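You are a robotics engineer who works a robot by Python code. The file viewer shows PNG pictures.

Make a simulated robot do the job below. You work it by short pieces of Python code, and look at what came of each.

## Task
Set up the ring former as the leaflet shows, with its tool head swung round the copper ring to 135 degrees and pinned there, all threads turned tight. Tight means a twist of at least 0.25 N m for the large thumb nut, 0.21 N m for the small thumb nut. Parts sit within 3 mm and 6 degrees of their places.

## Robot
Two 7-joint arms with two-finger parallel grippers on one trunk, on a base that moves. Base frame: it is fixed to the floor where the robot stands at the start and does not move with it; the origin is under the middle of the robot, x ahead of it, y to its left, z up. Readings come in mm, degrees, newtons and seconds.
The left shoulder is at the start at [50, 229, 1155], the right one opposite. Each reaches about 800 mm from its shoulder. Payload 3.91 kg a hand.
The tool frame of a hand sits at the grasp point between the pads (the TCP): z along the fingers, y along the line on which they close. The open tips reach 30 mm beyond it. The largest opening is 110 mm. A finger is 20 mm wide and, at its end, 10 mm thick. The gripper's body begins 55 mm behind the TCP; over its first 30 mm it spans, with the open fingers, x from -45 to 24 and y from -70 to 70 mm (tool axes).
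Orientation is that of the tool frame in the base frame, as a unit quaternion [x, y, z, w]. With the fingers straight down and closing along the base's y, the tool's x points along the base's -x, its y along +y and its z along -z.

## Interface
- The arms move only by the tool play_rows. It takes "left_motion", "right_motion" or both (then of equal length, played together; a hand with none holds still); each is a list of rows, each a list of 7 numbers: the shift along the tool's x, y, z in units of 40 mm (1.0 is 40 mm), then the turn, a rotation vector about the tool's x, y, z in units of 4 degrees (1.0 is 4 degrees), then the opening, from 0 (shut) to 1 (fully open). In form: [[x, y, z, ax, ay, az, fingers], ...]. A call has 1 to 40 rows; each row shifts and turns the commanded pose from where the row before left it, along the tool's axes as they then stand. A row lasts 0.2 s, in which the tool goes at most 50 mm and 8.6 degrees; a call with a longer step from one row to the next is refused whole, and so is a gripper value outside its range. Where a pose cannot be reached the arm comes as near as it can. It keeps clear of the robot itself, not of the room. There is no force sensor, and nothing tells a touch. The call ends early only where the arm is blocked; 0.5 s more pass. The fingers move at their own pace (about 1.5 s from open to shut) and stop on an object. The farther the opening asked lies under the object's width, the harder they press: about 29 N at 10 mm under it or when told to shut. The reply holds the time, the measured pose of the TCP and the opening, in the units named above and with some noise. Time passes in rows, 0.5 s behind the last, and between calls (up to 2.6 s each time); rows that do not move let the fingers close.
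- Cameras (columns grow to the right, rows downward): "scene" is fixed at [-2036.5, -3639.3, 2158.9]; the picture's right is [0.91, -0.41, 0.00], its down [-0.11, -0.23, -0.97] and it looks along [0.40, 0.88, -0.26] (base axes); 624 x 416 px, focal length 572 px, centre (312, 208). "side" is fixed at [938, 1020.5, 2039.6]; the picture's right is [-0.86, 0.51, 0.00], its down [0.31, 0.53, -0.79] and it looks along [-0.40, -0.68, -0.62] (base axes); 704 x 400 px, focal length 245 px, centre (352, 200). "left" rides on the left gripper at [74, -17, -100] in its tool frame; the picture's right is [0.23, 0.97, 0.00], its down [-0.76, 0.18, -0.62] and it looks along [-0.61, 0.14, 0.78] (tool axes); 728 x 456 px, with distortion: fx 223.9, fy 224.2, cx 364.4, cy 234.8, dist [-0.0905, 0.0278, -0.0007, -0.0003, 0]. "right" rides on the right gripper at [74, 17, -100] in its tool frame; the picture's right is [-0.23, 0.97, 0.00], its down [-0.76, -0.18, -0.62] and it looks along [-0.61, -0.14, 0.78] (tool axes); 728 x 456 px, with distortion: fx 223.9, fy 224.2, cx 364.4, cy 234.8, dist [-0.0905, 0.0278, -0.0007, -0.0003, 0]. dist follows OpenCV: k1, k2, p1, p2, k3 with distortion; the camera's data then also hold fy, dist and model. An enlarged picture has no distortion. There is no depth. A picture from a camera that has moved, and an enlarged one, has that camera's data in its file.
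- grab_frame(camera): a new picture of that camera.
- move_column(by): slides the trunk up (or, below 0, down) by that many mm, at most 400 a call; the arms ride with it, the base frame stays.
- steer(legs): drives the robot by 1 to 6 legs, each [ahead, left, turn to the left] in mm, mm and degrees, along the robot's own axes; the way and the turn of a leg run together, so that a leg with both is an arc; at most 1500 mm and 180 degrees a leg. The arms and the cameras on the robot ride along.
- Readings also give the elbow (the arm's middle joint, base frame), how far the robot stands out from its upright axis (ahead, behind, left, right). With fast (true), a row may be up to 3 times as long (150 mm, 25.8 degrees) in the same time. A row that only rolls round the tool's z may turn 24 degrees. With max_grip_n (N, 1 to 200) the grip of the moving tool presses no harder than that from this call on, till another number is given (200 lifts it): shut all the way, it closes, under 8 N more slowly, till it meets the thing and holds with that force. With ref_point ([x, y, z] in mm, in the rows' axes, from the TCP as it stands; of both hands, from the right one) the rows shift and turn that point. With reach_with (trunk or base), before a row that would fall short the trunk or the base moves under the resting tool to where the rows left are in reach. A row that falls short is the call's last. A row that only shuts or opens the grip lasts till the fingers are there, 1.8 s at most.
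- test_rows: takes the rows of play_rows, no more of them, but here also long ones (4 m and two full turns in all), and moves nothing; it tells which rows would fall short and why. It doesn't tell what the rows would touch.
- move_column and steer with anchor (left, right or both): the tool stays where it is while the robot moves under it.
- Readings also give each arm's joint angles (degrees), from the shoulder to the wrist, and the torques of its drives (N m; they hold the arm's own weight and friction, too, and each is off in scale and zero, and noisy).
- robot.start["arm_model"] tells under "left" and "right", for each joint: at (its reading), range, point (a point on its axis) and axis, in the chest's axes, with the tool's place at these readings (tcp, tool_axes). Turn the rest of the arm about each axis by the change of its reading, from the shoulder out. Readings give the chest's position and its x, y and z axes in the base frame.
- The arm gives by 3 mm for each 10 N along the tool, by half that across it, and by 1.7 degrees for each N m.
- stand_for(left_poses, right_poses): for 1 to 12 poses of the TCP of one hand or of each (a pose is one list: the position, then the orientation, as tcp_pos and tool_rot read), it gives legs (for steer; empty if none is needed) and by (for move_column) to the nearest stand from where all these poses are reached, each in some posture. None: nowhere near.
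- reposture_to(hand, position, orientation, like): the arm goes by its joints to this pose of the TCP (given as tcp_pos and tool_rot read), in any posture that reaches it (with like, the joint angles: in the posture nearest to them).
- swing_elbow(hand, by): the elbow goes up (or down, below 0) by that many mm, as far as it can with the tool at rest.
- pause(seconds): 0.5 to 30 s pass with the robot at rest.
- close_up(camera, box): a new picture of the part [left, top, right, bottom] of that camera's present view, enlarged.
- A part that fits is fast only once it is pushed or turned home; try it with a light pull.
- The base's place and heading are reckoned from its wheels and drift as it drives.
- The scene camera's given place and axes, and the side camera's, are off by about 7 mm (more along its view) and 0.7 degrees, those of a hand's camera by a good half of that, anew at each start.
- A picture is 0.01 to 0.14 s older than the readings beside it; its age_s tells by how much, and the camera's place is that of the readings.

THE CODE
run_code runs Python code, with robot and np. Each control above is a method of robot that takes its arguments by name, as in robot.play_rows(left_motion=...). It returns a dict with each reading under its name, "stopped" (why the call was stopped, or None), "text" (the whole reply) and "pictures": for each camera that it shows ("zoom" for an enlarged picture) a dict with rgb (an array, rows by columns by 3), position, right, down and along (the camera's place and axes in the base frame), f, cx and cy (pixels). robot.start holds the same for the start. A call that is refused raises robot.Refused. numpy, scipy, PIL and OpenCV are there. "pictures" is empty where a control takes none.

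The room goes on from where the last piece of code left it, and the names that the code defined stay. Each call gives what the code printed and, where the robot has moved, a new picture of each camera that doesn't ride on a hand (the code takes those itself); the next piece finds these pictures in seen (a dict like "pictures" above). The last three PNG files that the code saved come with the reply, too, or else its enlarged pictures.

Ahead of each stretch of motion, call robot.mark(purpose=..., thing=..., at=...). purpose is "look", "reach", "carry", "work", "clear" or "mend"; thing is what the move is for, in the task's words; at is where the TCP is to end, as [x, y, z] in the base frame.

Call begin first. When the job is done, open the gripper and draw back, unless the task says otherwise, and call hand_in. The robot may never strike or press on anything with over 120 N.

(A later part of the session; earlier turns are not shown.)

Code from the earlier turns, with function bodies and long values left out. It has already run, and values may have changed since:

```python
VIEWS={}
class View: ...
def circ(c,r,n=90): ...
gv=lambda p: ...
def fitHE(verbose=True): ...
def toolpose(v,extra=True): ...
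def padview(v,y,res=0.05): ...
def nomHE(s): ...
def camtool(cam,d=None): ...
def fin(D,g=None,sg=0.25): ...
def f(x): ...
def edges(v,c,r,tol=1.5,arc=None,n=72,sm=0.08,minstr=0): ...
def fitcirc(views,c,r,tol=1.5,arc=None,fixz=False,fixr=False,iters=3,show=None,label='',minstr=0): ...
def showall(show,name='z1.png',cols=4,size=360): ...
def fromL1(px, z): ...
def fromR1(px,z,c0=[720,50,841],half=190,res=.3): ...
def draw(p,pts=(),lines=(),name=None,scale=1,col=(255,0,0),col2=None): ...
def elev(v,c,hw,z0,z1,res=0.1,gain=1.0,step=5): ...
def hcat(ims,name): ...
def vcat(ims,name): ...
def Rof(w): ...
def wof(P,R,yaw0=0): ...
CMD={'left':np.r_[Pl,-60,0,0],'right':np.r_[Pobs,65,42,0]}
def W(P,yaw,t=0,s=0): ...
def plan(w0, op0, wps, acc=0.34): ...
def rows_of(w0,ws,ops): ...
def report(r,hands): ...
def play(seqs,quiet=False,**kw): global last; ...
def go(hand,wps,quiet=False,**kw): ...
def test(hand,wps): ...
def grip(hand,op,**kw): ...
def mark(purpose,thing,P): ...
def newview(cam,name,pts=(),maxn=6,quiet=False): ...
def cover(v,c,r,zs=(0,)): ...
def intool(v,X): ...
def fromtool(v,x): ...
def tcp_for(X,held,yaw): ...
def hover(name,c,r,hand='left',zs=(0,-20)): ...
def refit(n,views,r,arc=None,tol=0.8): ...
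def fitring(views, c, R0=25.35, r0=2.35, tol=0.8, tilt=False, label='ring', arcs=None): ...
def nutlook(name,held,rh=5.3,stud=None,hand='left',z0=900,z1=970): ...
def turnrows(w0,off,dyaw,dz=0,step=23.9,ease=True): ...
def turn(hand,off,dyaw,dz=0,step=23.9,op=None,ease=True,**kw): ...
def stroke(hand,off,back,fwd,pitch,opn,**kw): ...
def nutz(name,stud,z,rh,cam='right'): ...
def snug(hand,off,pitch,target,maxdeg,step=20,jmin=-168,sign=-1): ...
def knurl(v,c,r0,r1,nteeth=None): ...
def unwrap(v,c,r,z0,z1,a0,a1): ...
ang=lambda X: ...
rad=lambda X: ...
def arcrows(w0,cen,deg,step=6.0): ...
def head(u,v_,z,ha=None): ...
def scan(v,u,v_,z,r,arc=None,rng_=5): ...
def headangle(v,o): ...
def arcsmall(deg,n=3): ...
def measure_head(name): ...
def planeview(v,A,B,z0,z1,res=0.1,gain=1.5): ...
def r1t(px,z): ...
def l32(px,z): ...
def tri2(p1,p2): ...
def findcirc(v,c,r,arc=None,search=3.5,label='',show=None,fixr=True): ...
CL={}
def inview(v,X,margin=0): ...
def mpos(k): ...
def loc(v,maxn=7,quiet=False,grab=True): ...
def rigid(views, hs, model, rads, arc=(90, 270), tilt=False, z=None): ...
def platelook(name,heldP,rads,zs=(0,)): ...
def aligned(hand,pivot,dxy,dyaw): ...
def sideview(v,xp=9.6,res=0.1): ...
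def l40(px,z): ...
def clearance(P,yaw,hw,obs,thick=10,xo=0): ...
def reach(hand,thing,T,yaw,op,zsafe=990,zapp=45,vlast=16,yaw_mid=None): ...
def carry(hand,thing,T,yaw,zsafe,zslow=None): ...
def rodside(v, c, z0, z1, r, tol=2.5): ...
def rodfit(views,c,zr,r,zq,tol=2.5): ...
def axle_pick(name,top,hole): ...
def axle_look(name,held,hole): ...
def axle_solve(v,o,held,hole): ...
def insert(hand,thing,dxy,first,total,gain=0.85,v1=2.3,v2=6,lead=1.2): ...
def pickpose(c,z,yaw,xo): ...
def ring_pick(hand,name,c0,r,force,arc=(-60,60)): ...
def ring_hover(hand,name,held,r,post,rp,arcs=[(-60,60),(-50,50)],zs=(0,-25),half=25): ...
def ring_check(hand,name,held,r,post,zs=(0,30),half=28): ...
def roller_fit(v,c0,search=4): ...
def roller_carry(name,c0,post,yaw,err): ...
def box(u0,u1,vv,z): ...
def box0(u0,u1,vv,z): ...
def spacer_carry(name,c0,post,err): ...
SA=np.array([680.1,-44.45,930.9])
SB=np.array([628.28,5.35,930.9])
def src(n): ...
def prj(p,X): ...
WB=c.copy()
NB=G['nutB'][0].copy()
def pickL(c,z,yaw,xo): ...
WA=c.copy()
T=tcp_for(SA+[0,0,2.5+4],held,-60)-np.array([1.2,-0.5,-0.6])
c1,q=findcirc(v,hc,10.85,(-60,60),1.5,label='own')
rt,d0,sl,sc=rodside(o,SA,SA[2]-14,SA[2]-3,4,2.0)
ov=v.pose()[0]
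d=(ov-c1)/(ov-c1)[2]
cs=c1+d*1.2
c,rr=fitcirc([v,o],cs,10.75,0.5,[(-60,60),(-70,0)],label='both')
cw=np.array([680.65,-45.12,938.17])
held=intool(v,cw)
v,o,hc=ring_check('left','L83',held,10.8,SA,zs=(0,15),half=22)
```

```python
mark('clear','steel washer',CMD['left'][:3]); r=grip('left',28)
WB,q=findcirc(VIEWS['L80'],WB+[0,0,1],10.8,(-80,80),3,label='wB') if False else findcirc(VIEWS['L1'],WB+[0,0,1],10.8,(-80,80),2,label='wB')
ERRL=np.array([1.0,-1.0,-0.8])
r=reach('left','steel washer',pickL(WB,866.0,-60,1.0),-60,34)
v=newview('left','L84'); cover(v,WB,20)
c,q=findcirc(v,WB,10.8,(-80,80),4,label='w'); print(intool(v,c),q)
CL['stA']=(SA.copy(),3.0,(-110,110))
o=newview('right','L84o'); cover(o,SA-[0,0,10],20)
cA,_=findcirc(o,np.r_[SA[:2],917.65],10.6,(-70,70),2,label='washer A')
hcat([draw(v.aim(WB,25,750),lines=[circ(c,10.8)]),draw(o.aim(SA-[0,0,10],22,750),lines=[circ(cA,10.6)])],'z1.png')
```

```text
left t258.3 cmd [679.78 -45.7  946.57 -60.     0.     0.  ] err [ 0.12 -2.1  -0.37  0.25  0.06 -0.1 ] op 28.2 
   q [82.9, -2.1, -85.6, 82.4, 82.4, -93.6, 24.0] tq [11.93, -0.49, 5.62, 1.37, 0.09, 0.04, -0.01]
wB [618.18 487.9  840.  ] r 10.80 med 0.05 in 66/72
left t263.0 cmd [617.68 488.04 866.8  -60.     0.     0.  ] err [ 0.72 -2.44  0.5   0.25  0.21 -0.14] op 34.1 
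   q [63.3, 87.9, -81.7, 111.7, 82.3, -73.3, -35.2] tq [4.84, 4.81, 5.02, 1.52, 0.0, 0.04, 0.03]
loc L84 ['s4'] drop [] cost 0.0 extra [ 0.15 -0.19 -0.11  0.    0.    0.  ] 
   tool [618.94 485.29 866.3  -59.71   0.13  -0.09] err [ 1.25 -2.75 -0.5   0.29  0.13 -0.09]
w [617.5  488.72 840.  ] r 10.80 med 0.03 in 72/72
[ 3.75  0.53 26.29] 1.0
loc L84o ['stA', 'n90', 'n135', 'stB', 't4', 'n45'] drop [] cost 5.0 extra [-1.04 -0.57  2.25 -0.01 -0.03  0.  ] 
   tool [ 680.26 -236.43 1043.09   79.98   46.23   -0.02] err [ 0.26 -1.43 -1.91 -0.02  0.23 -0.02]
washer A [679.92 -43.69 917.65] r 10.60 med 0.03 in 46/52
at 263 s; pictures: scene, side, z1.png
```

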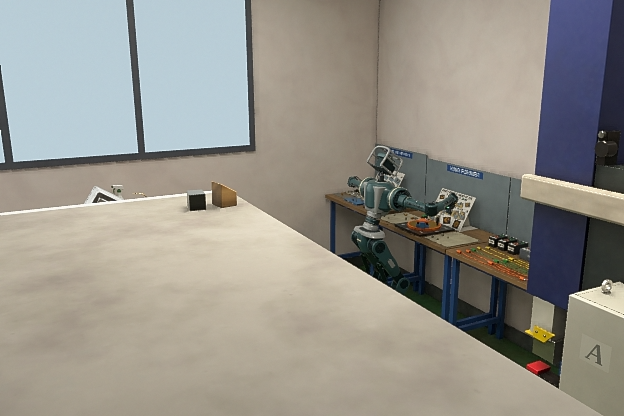

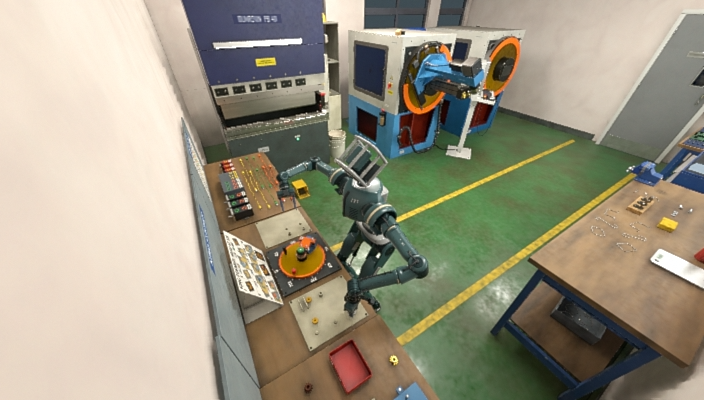

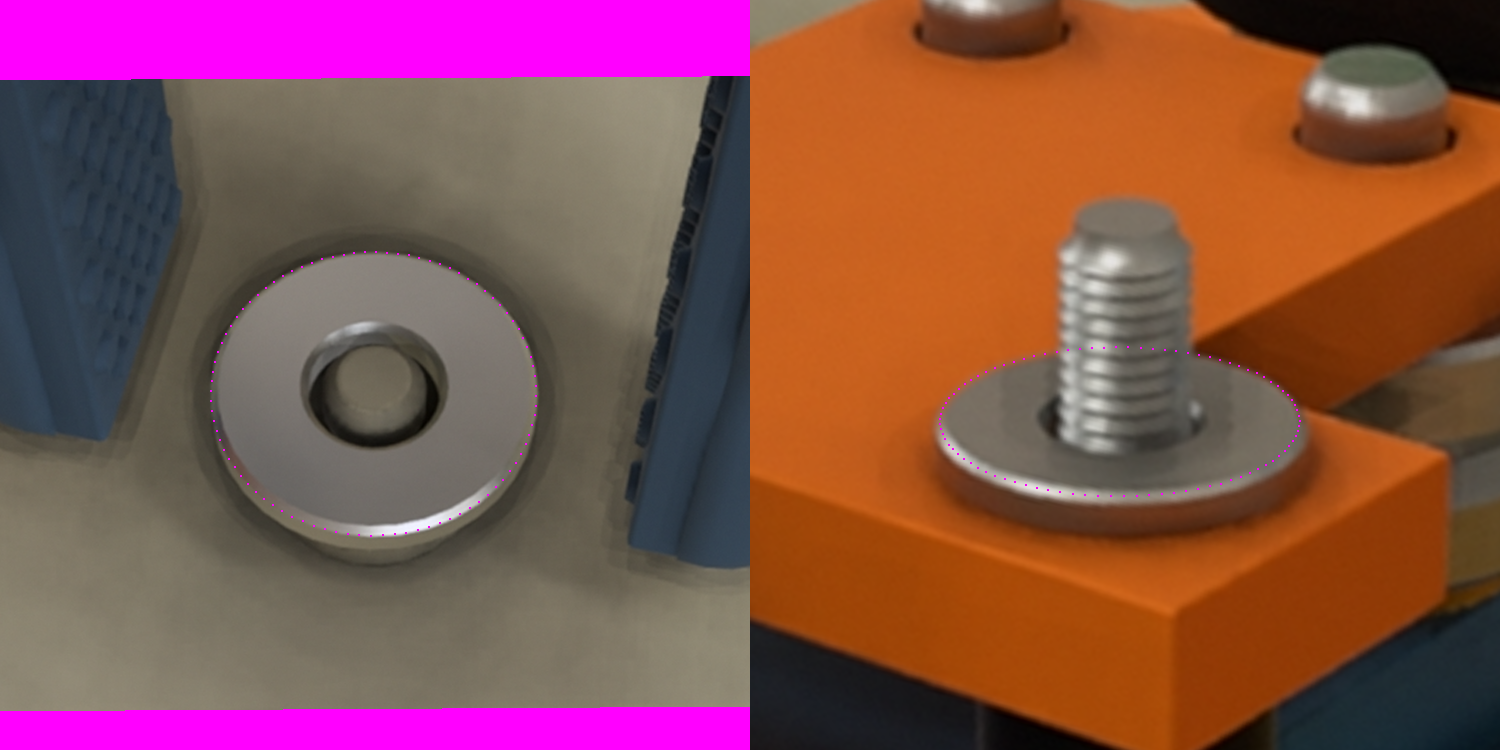

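```python
WB=c.copy()
held=ring_pick('left','L85',WB,10.8,12)
T=tcp_for(SB+[0,0,3+3.5],held,-60)-np.array([1.5,-1.2,-0.8]); print(T)
CL.pop('stB',None)
r=carry('left','steel washer',T,-60,995)
v,o=hover('L86',SB+[0,0,6],16,hand='left',zs=(0,-20)); hc=fromtool(v,held)
c1,q=findcirc(v,hc,10.8,(-60,60),1.5,label='own')
c,rr=fitcirc([v,o],c1,10.75,0.6,[(-60,60),(-70,0)],label='both')
ch,rh=fitcirc([v],c,4.9,0.4,(-70,70),fixz=True,label='hole')
rt,d0,sl,sc=rodside(o,SB,SB[2]-14,SB[2]-3,4,2.0); print('pred',hc,'side',d0+sl*6,sc,rt,SB)
hcat([draw(q_.aim(SB+[0,0,3],18,750),lines=[circ(c,10.8),circ(SB,3,30)],pts=[c]) for q_ in (v,o)],'z1.png')
```

```text
left t264.1 cmd [617.68 488.04 866.8  -60.     0.     0.  ] err [ 0.72 -2.44  0.4   0.25  0.21 -0.14] op 21.1 
   q [63.3, 87.9, -81.7, 111.7, 82.3, -73.2, -35.1] tq [5.24, 5.24, 4.97, 1.52, 0.07, -0.07, 0.01]
held [616.87 488.42 840.  ] r 10.80 med 0.03 in 70/72
held [ 3.83 -0.14 26.19] 0.9722222222222222
[628.81   3.3  964.39]
left t268.3 cmd [628.81   3.3  964.39 -60.     0.     0.  ] err [ 1.59 -1.6  -0.09  0.25  0.21 -0.14] op 21.0 
   q [83.1, 7.6, -84.1, 102.2, 84.3, -96.1, 34.0] tq [10.72, 0.29, 5.59, 1.41, 0.03, 0.09, 0.04]
loc L86 ['nuthole', 'stA', 'n180', 'n135', 'n270', 't1'] drop [] cost 5.0 extra [ 1.15 -0.8  -0.88 -0.04 -0.05 -0.03] 
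   tool [630.58   2.05 963.83 -59.77   0.21  -0.11] err [ 1.77 -1.25 -0.56  0.23  0.21 -0.11]
loc L86o ['stA', 'n90', 'n135', 't4', 'n45', 'n180'] drop [] cost 5.3 extra [-0.96 -0.6   2.31  0.   -0.05 -0.02] 
   tool [ 680.24 -236.36 1043.05   79.97   46.22   -0.04] err [ 0.24 -1.36 -1.95 -0.03  0.22 -0.04]
own [628.41   5.14 937.63] r 10.80 med 0.02 in 67/72
both [628.38   5.23 937.46] r 10.98 med 0.05 in 87/123
hole [627.94   5.85 937.46] r 5.39 med 0.06 in 44/58
pred [628.54   5.19 937.63] side 0.06800000000000209 1.7212072336430742 [1.   0.03] [628.28   5.35 930.9 ]
at 268 s; pictures: scene, side, z1.png
```

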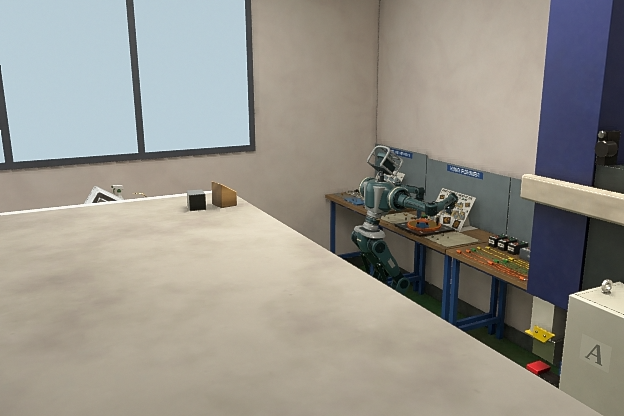

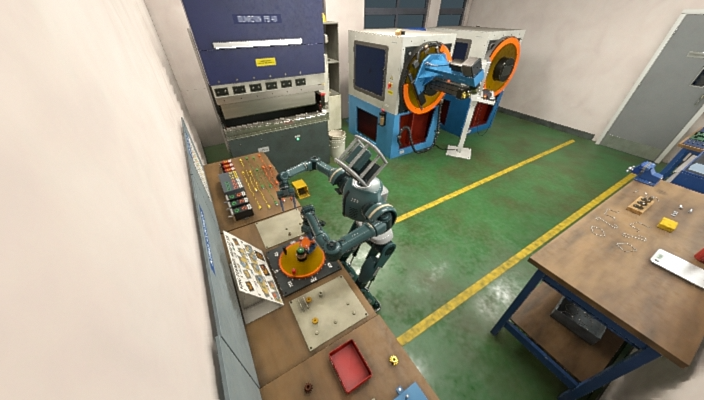

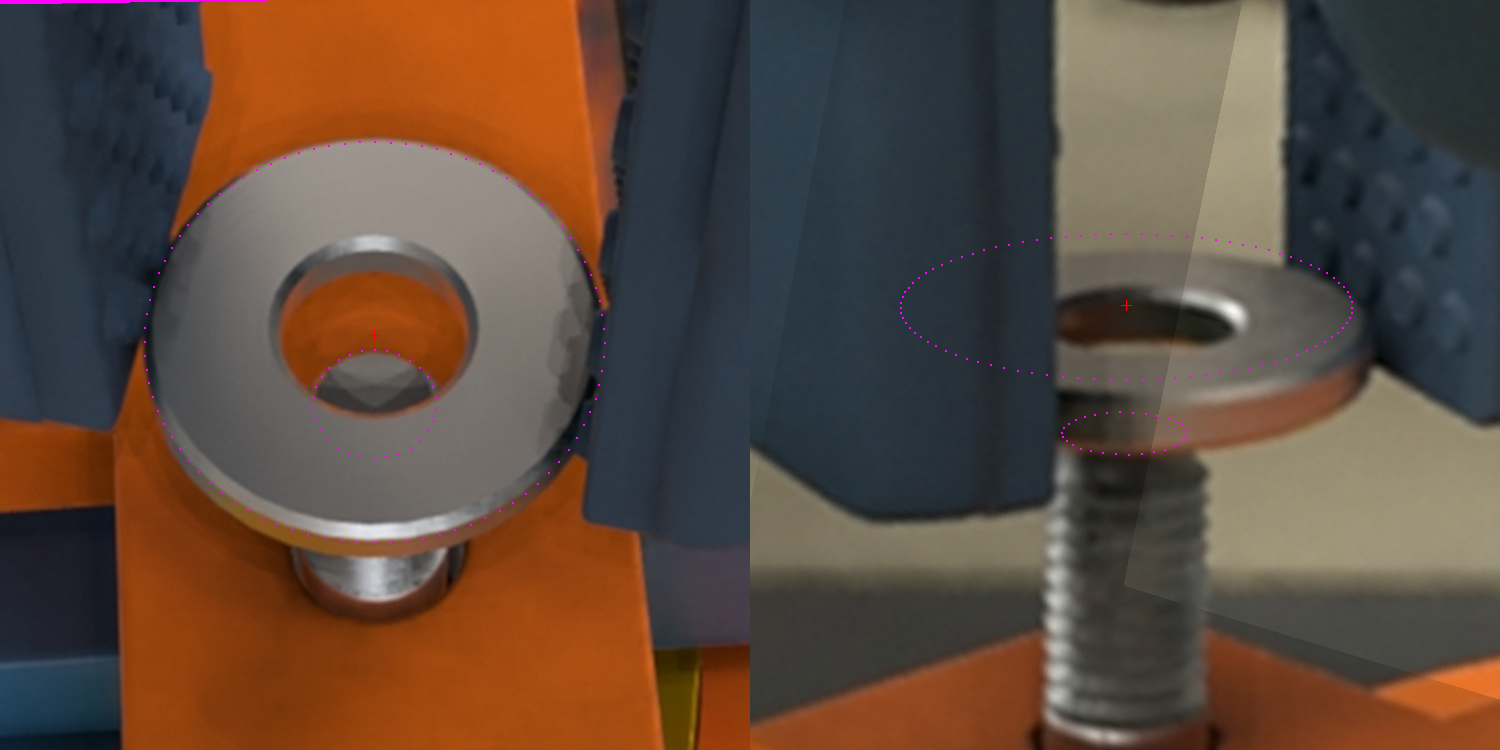

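```python
ov=v.pose()[0]; d=(ov-c1)/(ov-c1)[2]
cs=c1-d*0.7
ch,q=findcirc(v,cs,4.92,(-70,70),0.8,label='hole own')
ch,rr=fitcirc([v,o],ch,4.92,0.35,[(-70,70),(-80,10)],fixr=True,label='both'); print(ch,intool(v,ch))
cs_,_=findcirc(v,SB,3,(-60,60),1.0,label='stud own')
hcat([draw(q_.aim(SB+[0,0,4],14,750),lines=[circ(ch,10.4),circ(ch,4.92),circ(SB,3,30)],pts=[ch]) for q_ in (v,o)],'z1.png')
```

```text
hole own [628.7    5.37 936.93] r 4.92 med 0.05 in 51/63
both [628.89   5.38 936.97] r 4.92 med 0.11 in 80/114
[628.89   5.38 936.97] [ 3.83  0.26 26.84]
stud own [628.22   5.43 930.9 ] r 3.00 med 0.02 in 67/72
at 268 s; pictures: z1.png
```

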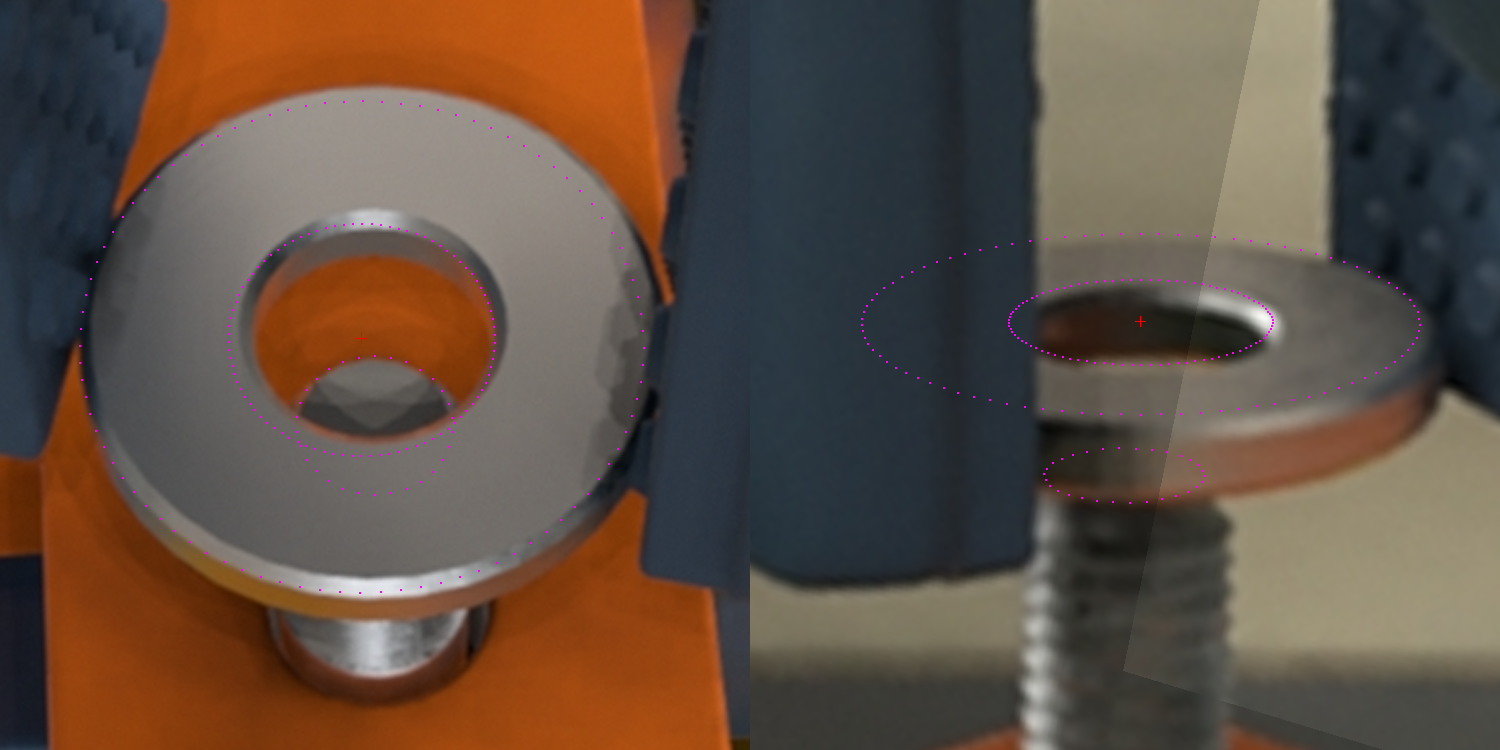

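```python
cw=np.array([628.95,4.62,936.95]); held=intool(v,cw)
r=insert('left','steel washer',np.array([628.25,5.4])-cw[:2],9,v.w[2]-945.5,gain=0.85,v1=2.3,v2=4,lead=0.8)
v,o,hc=ring_check('left','L87',held,10.8,SB,zs=(0,15),half=22)
```

```text
left t270.0 cmd [628.22   3.96 946.06 -60.     0.     0.  ] err [ 0.18 -1.76  0.04  0.25  0.06 -0.1 ] op 21.0 
   q [81.3, 7.8, -85.7, 102.1, 82.3, -94.6, 33.8] tq [10.32, -0.6, 5.16, 1.83, -0.04, 0.23, 0.0]
loc L87 ['nuthole', 'n180', 'n135', 't1'] drop ['n270'] cost 6.6 extra [ 0.84  0.47  0.72 -0.08 -0.06 -0.08] 
   tool [630.12   2.3  945.76 -59.77   0.13  -0.13] err [ 1.9  -1.67 -0.3   0.23  0.13 -0.13]
pred [628.46   4.89 918.89]
at 270 s; pictures: scene, side, z1.png
```

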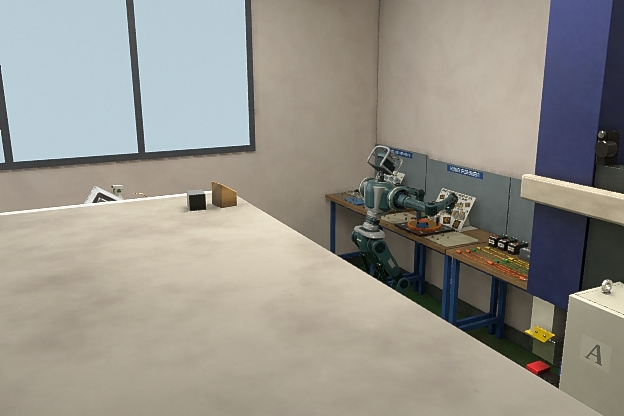

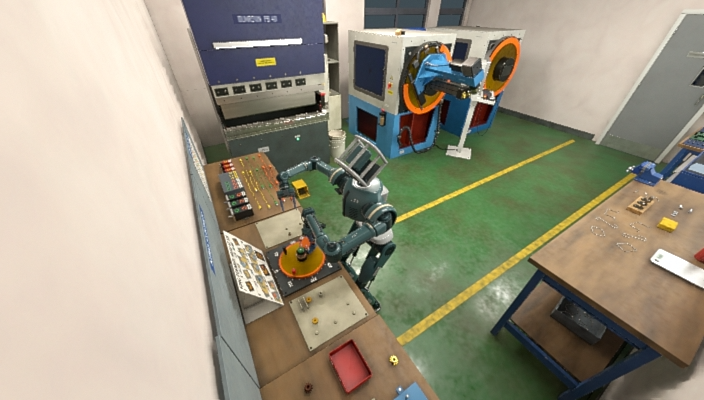

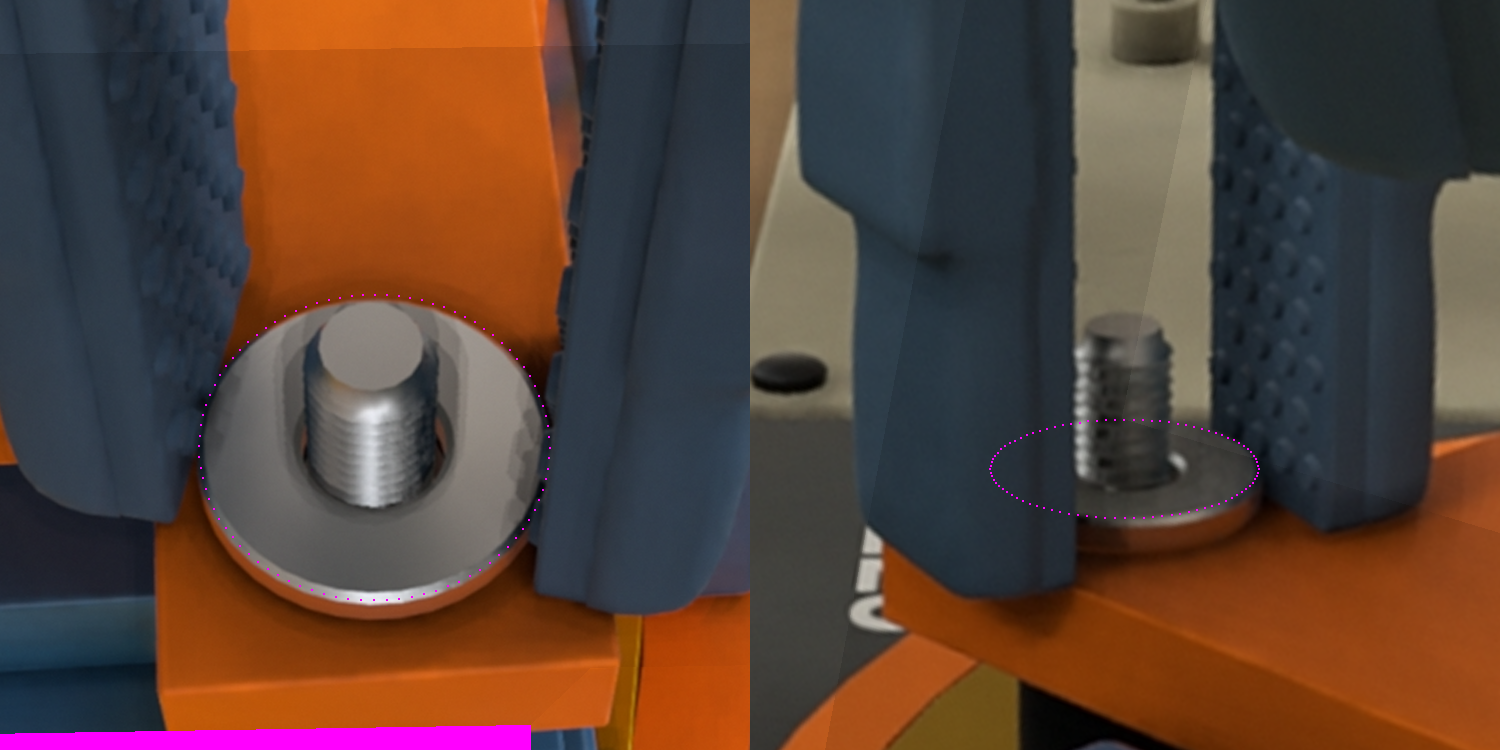

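```python
mark('clear','steel washer',CMD['left'][:3]); r=grip('left',28)
ERRL=np.array([1.2,-0.3,-0.4])
T=pickL(NB,863,80,0); w=CMD['left']
wps=[(W([w[0],w[1],992],-60),None,32,18),(W([T[0]-25,T[1]-60,985],66),44,45,50),(W([T[0],T[1],915],80),None,40,25),(W(T,80),None,16)]
test('left',wps)
mark('reach','small thumb nut',T); r=go('left',wps)
v=newview('left','L88'); cover(v,NB,24)
c,q=findcirc(v,NB,4.33,(100,260),4,label='hole'); c,_=fitcirc([v],c,4.33,0.6,None,fixz=True,label='nut'); print(intool(v,c))
CL['stB']=(SB.copy(),3.0,(-110,110))
o=newview('right','L88o'); cover(o,SB-[0,0,10],20)
cB,_=findcirc(o,np.r_[SB[:2],917.65],10.6,(-70,70),2,label='washer B')
hcat([draw(v.aim(NB,30,750),lines=[circ(c,4.33),circ(c,15)]),draw(o.aim(SB-[0,0,10],22,750),lines=[circ(cB,10.6)])],'z1.png')
```

```text
left t270.6 cmd [628.22   3.96 946.06 -60.     0.     0.  ] err [ 0.18 -1.76  0.24  0.25  0.11 -0.2 ] op 28.2 
   q [81.3, 7.8, -85.7, 102.2, 82.3, -94.6, 33.7] tq [10.75, -0.68, 5.51, 2.0, 0.08, 0.11, 0.03]
25 every row is in reach
left t276.1 cmd [801.68 430.12 863.4   80.     0.     0.  ] err [ 0.12 -3.02 -1.3  -0.14 -0.32 -0.03] op 44.3 
   q [70.7, 52.0, -78.5, 72.9, 80.1, -82.9, 100.0] tq [11.26, 3.28, 4.96, 1.79, -0.03, 0.11, 0.03]
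loc L88 [] drop [] cost 0.0 extra [0. 0. 0. 0. 0. 0.] 
   tool [803.16 427.16 861.76  79.71  -0.22   0.12] err [ 1.48 -2.96 -1.64 -0.29 -0.22  0.12]
hole [802.7  429.62 843.  ] r 4.33 med 0.00 in 72/72
nut [802.7  429.64 843.  ] r 4.34 med 0.00 in 72/72
[-2.42  0.86 18.74]
loc L88o ['stA', 'n90', 'n135', 'stB', 't4', 'n45'] drop [] cost 4.7 extra [-1.11 -0.6   2.16 -0.   -0.03  0.01] 
   tool [ 680.28 -236.44 1043.17   79.99   46.23   -0.02] err [ 0.28 -1.44 -1.83 -0.01  0.23 -0.02]
washer B [628.24   6.06 917.65] r 10.60 med 0.04 in 50/57
at 276 s; pictures: scene, side, z1.png
```

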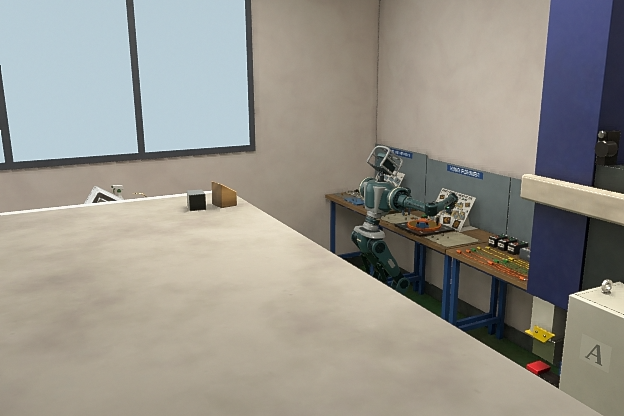

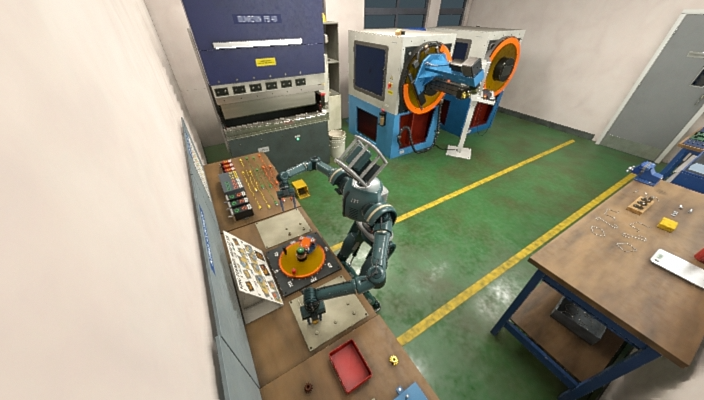

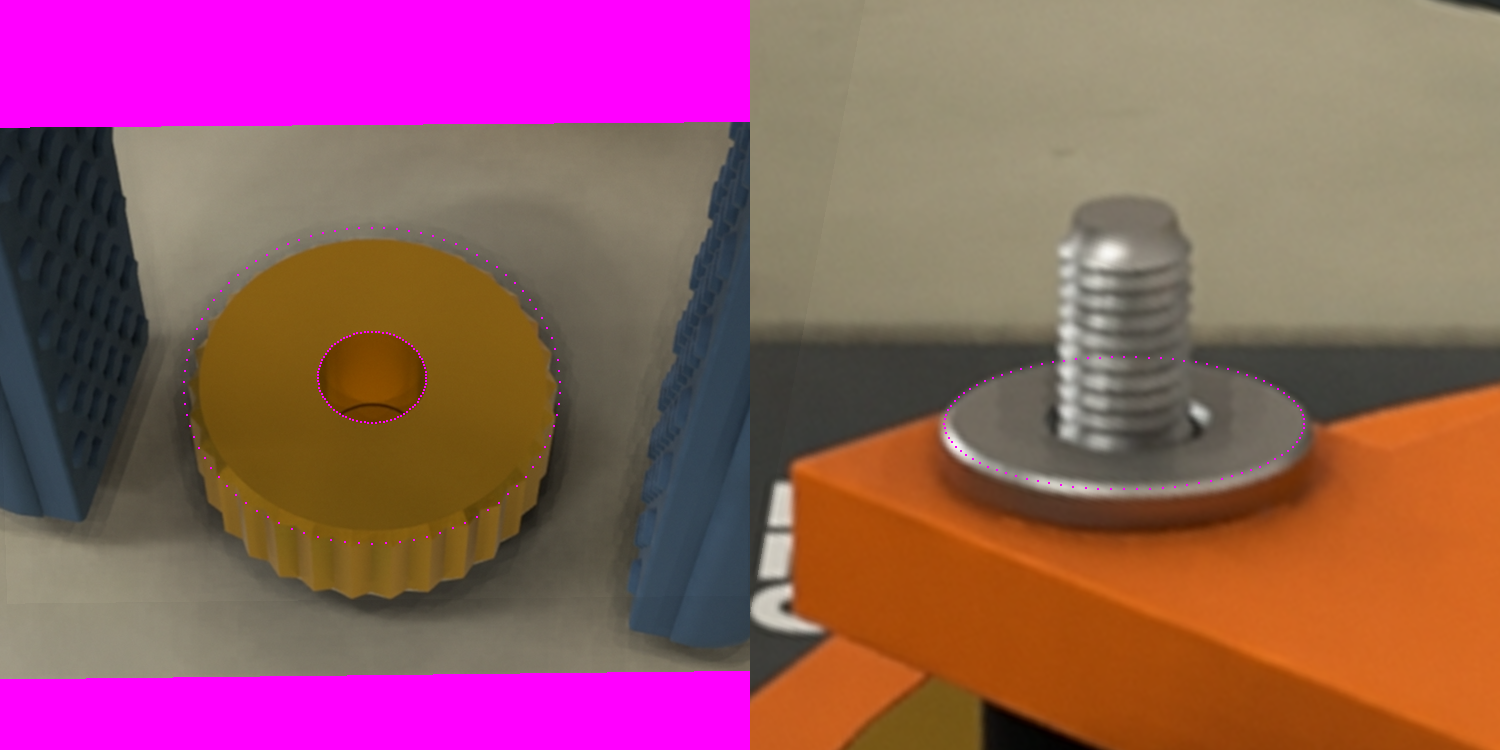

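```python
NB=c.copy(); w=CMD['left'].copy(); w[:2]+=(NB[:2]-v.w[:2])*0.85; w[2]+=0.5
mark('reach','small thumb nut',w[:3])
r=play({'left':([w,w],[36,36])},quiet=True,max_grip_n=18); r=grip('left',0)
v=newview('left','L89',quiet=True); cover(v,NB,22)
c,q=findcirc(v,NB,4.33,(100,260),3,label='hole'); c,_=fitcirc([v],c,4.33,0.6,None,fixz=True,label='nut'); held=intool(v,c); print(held)
cf,_=fitcirc([v],c,4.33,0.6,None,fixr=True,label='free z'); print(intool(v,cf))
T=tcp_for(SA+[0,0,16+4],held,82)-np.array([1.5,-1.2,-0.7]); print(T)
CL.pop('stA',None)
r=carry('left','small thumb nut',T,82,997)
v,o=hover('L90',SA+[0,0,18],20,hand='left',zs=(0,-30)); hc=fromtool(v,held); print('pred',hc)
c,rr=fitcirc([v,o],hc,4.33,1.0,None,fixr=True,label='top'); print(intool(v,c))
rt,d0,sl,sc=rodside(o,SA,SA[2]-11,SA[2]-3,4,2.0); print('side',d0+sl*6,sc,rt,SA)
hcat([draw(v.aim(SA+[0,0,10],26,750),lines=[circ(c,4.33),circ(SA,3,30)],pts=[c]),draw(o.aim(SA+[0,0,8],26,750),lines=[circ(c,4.33),circ(c,14),circ(SA,3,30)],pts=[c])],'z1.png')
```

```text
left t277.6 cmd [801.29 432.23 863.9   80.     0.     0.  ] err [ 2.01 -3.93 -0.8  -0.14 -0.32 -0.03] op 29.4 
   q [70.7, 52.3, -78.4, 73.1, 80.1, -82.9, 99.9] tq [11.61, 2.89, 4.69, 1.64, 0.07, 0.06, 0.02]
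hole [803.74 429.9  843.  ] r 4.33 med 0.00 in 72/72
nut [803.74 429.95 843.  ] r 4.36 med 0.00 in 72/72
[-0.99 -0.03 19.4 ]
free z [803.75 429.37 843.92] r 4.33 med 0.00 in 72/72
[-0.42 -0.15 18.49]
[678.43 -44.23 971.  ]
left t281.8 cmd [678.43 -44.23 971.    82.     0.     0.  ] err [ 1.07 -3.77 -1.2  -0.03  0.15  0.17] op 29.4 
   q [82.3, -2.4, -81.4, 82.7, 81.3, -97.9, 165.9] tq [11.8, -0.1, 5.56, 1.63, 0.05, 0.08, -0.04]
loc L90 ['n90', 'n135', 'n45', 'n180', 'n0'] drop [] cost 3.9 extra [-0.04  0.74  0.28  0.   -0.04  0.04] 
   tool [680.52 -45.85 969.9   82.05   0.09   0.14] err [ 2.09 -1.63 -1.1   0.05  0.09  0.14]
loc L90o ['n90', 'n135', 't4', 'n45', 'n180', 'n0'] drop [] cost 5.9 extra [-0.91 -0.57  2.37  0.02 -0.05 -0.02] 
   tool [ 680.22 -236.29 1043.15   79.98   46.2    -0.05] err [ 0.22 -1.29 -1.85 -0.02  0.2  -0.05]
pred [680.64 -44.84 950.5 ]
top [680.64 -44.58 949.97] r 4.33 med 0.05 in 137/144
[-1.25  0.   19.93]
side -0.035999999999998006 1.749776142759742 [ 0.99 -0.13] [680.1  -44.45 930.9 ]
at 282 s; pictures: scene, side, z1.png
```

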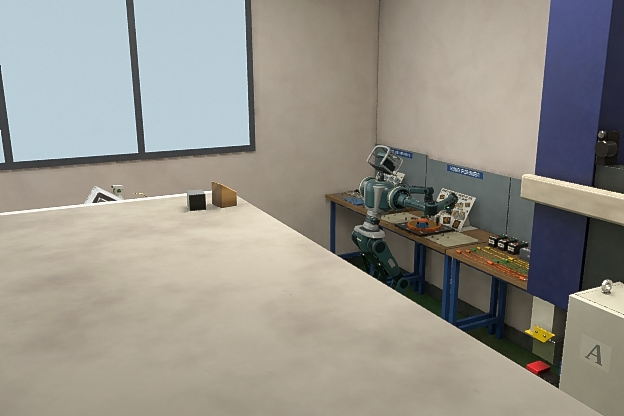

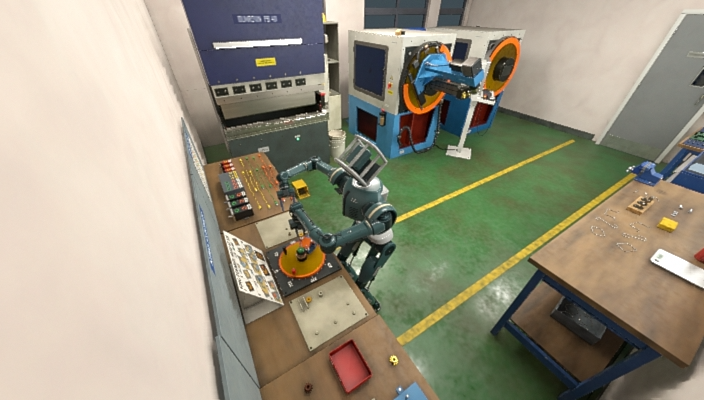

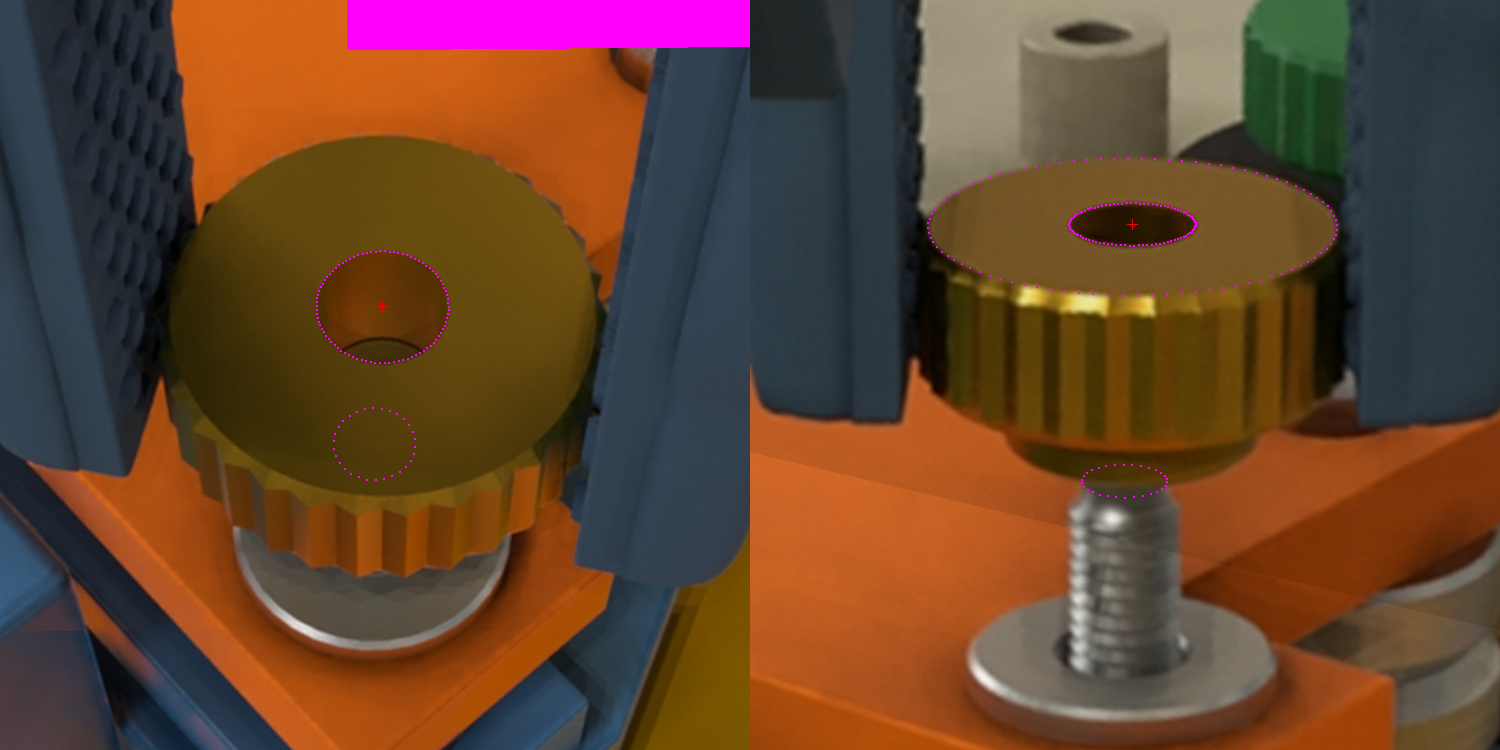

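```python
held=intool(v,c)
r=insert('left','small thumb nut',SA[:2]-c[:2],11.8,11.8,gain=0.8,v1=2.3,lead=0.8)
def nutlook2(name,held,stud,z0=905,z1=960):
    v=newview('left',name,quiet=True); hc=fromtool(v,held); cover(v,hc,19)
    o=newview('right',name+'o',quiet=True); cover(o,hc,19,(0,-18))
    print('tool',v.w,'pred',hc)
    try:
        c,q=findcirc(v,hc,4.33,(100,260),2.5,label='own')
        ov=v.pose()[0]; d=(ov-c)/(ov-c)[2]; t=((stud[:2]-c[:2])@d[:2])/(d[:2]@d[:2]); print('on axis at z %.2f'%(c[2]+t))
        c,rr=fitcirc([v,o],c,4.33,1.0,None,fixr=True,label='top'); print('in tool',intool(v,c))
    except Exception as e: c=hc; print(e)
    hcat([draw(v.aim(np.r_[stud[:2],hc[2]-4],24,700),lines=[circ(c,4.33),circ(stud,3,30)],pts=[c]),draw(o.aim(np.r_[stud[:2],hc[2]-8],24,700),lines=[circ(c,14),circ(np.r_[stud[:2],917.65],10.6)],pts=[c])],'z1.png')
    return v,o,c
v,o,c=nutlook2('L91',held,SA)
```

```text
left t283.4 cmd [678.   -44.12 959.2   82.     0.     0.  ] err [ 1.   -1.88 -1.    0.13  0.23  0.26] op 29.4 
   q [81.2, -2.4, -82.3, 82.6, 80.4, -97.1, 165.8] tq [11.98, -0.31, 5.98, 1.81, -0.03, 0.26, 0.03]
tool [679.96 -45.84 958.64  82.07   0.25   0.19] pred [680.07 -44.5  938.72]
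own [680.06 -44.35 938.72] r 4.33 med 0.00 in 72/72
on axis at z 938.88
top [680.11 -44.32 938.74] r 4.33 med 0.05 in 136/144
in tool [-1.43 -0.   19.91]
at 283 s; pictures: scene, side, z1.png
```

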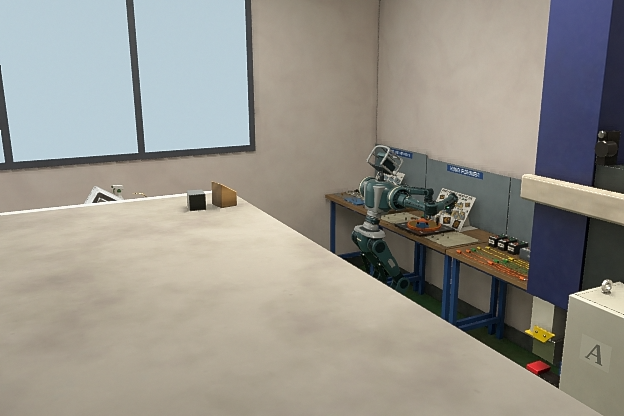

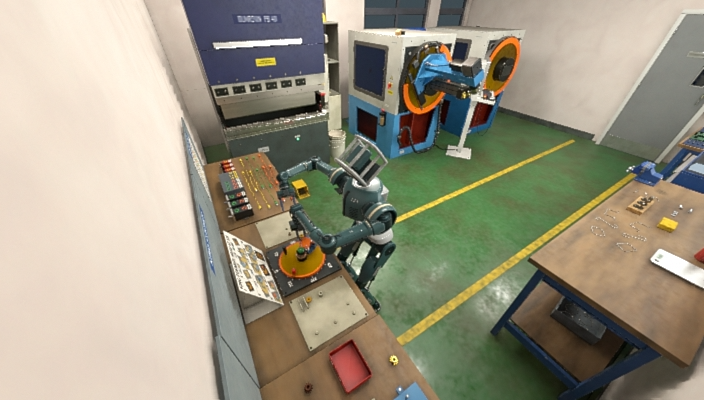

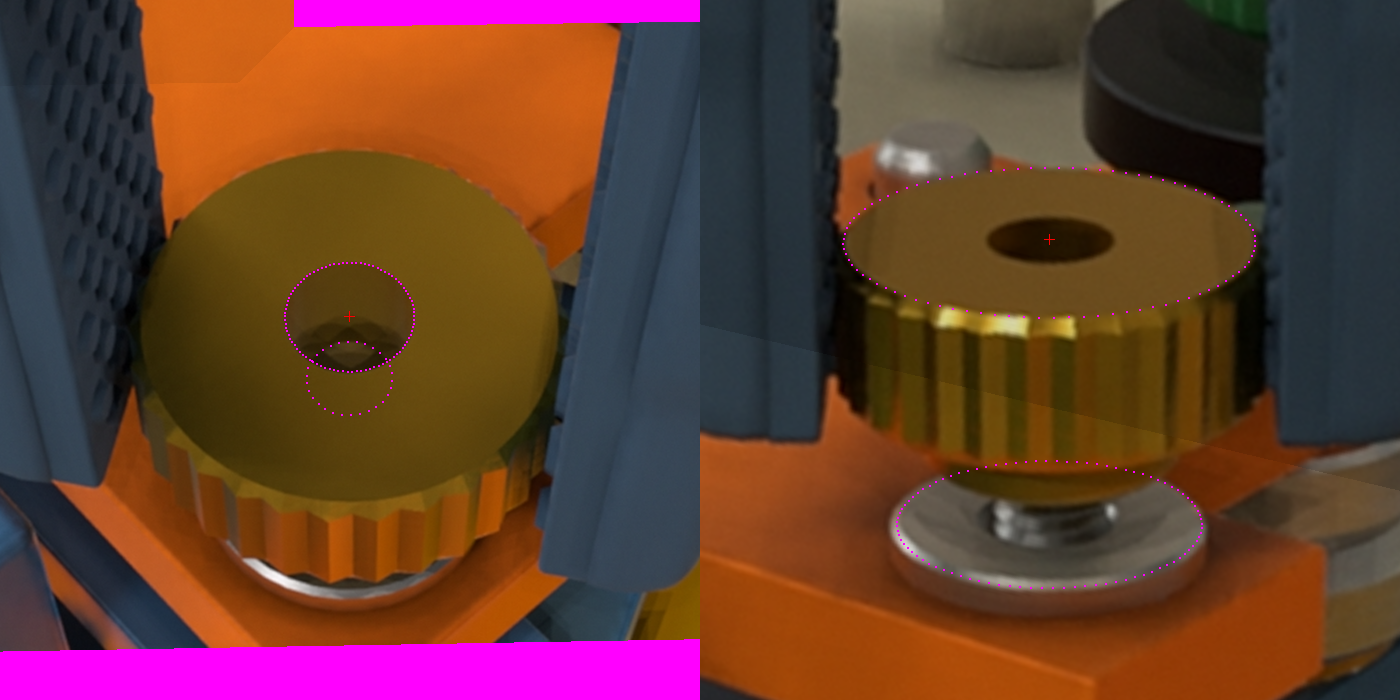

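```python
off=np.array([-1.2,0.0]); w=CMD['left'].copy(); w[2]-=2.0
mark('work','small thumb nut',w[:3]-[0,0,1])
ws=[w]+turnrows(w,off,-333,-0.8)
try: r=play({'left':(ws,[0]*len(ws))})
except robot.Refused as e:
    print(e); r=play({'left':(ws,[0]*len(ws))},fast=True)
v,o,c=nutlook2('L92',np.array([-1.3,0,19.7]),SA)
```

```text
left t287.2 cmd [ 678.55  -44.07  956.4  -251.      0.      0.  ] err [ 1.15 -1.33  0.1  -0.13 -0.09 -0.07] op 28.4 
   q [88.3, -1.7, -89.8, 83.0, 88.1, -90.1, -166.5] tq [10.91, -1.16, 4.91, 1.38, 0.08, 0.52, 0.02]
tool [ 680.41  -45.44  956.49 -251.08    0.03   -0.16] pred [680.04 -44.19 936.79]
own [679.83 -43.9  936.79] r 4.33 med 0.02 in 72/72
on axis at z 937.74
top [680.08 -44.27 937.58] r 4.33 med 0.04 in 136/144
in tool [-1.2  -0.01 18.9 ]
at 287 s; pictures: scene, side, z1.png
```

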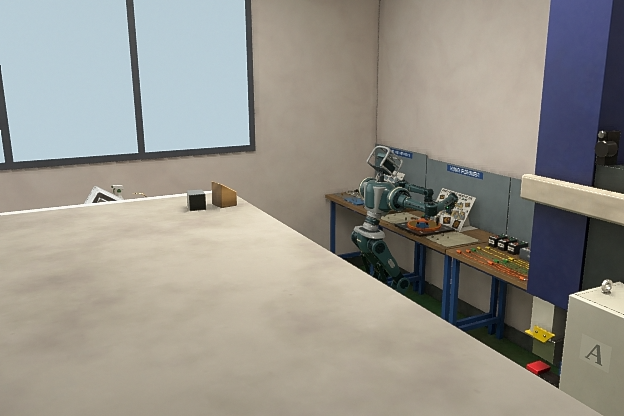

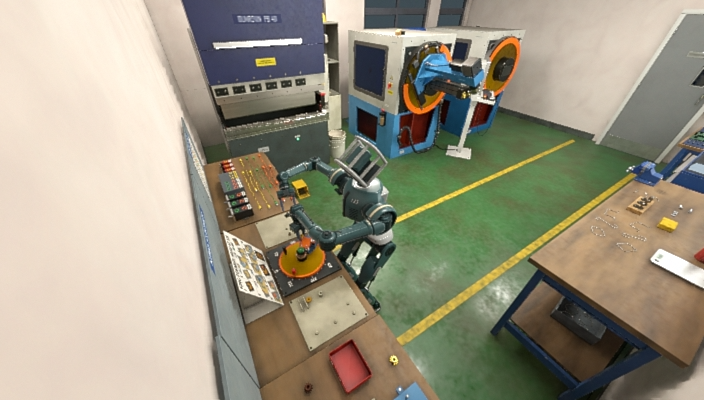

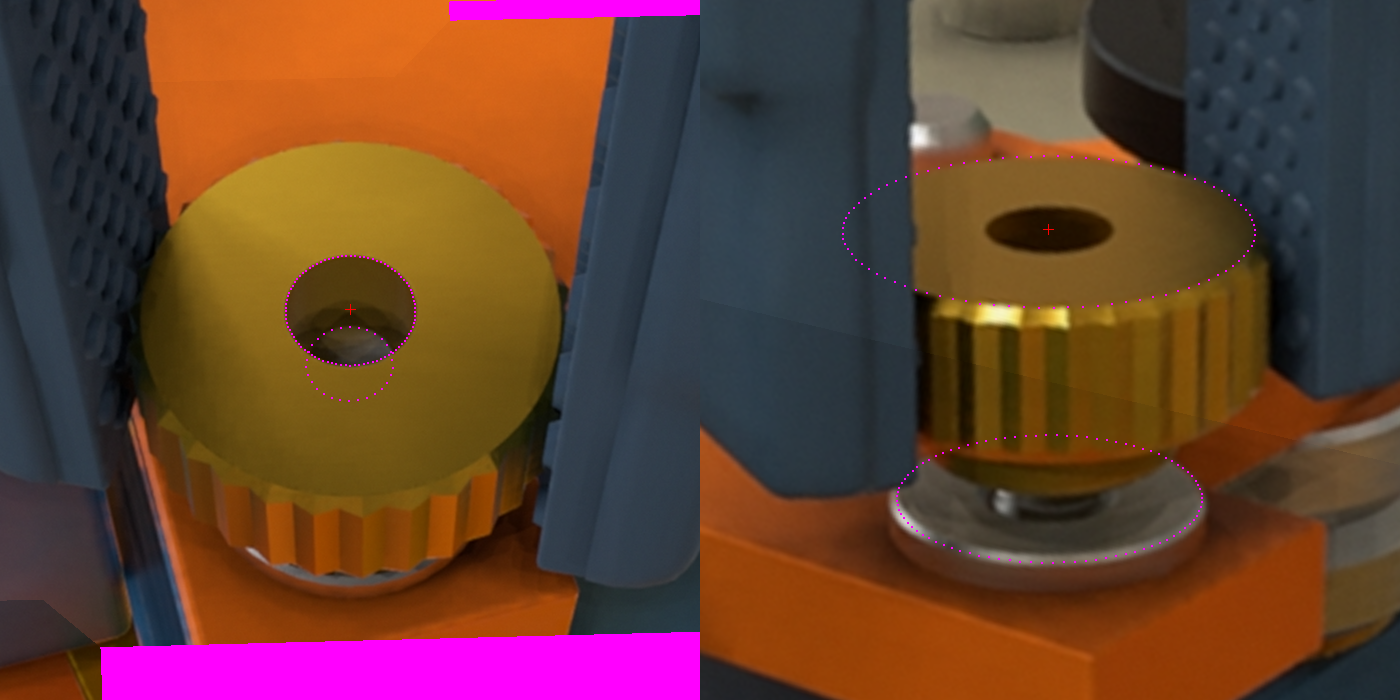

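```python
for i in range(2):
    r=stroke('left',[-1.2,0],333,333,1.25,39,max_grip_n=14)
v,o,c=nutlook2('L93',np.array([-1.2,0,18.5]),SA)
```

```text
left t295.3 cmd [ 678.55  -44.07  955.24 -251.      0.      0.  ] err [ 0.85 -1.63 -0.54 -0.13  0.07 -0.09] op 28.5 
   q [86.9, -1.8, -89.5, 83.0, 86.6, -90.4, -166.5] tq [12.77, -1.49, 6.9, 1.47, -0.03, 0.5, 0.04]
left t303.2 cmd [ 678.55  -44.07  954.09 -251.      0.      0.  ] err [ 0.15 -1.53 -2.29 -0.04 -0.09 -0.07] op 28.5 
   q [86.6, -1.8, -89.6, 83.0, 86.4, -90.1, -166.5] tq [11.11, -1.38, 5.78, 1.83, 0.52, 0.21, 0.02]
tool [ 680.58  -45.78  952.76 -250.9     0.12   -0.14] pred [680.22 -44.59 934.26]
own [679.82 -43.75 934.26] r 4.33 med 0.02 in 72/72
on axis at z 935.40
top [680.13 -44.25 935.29] r 4.33 med 0.05 in 139/144
in tool [-1.55 -0.03 17.47]
at 303 s; pictures: scene, side, z1.png
```

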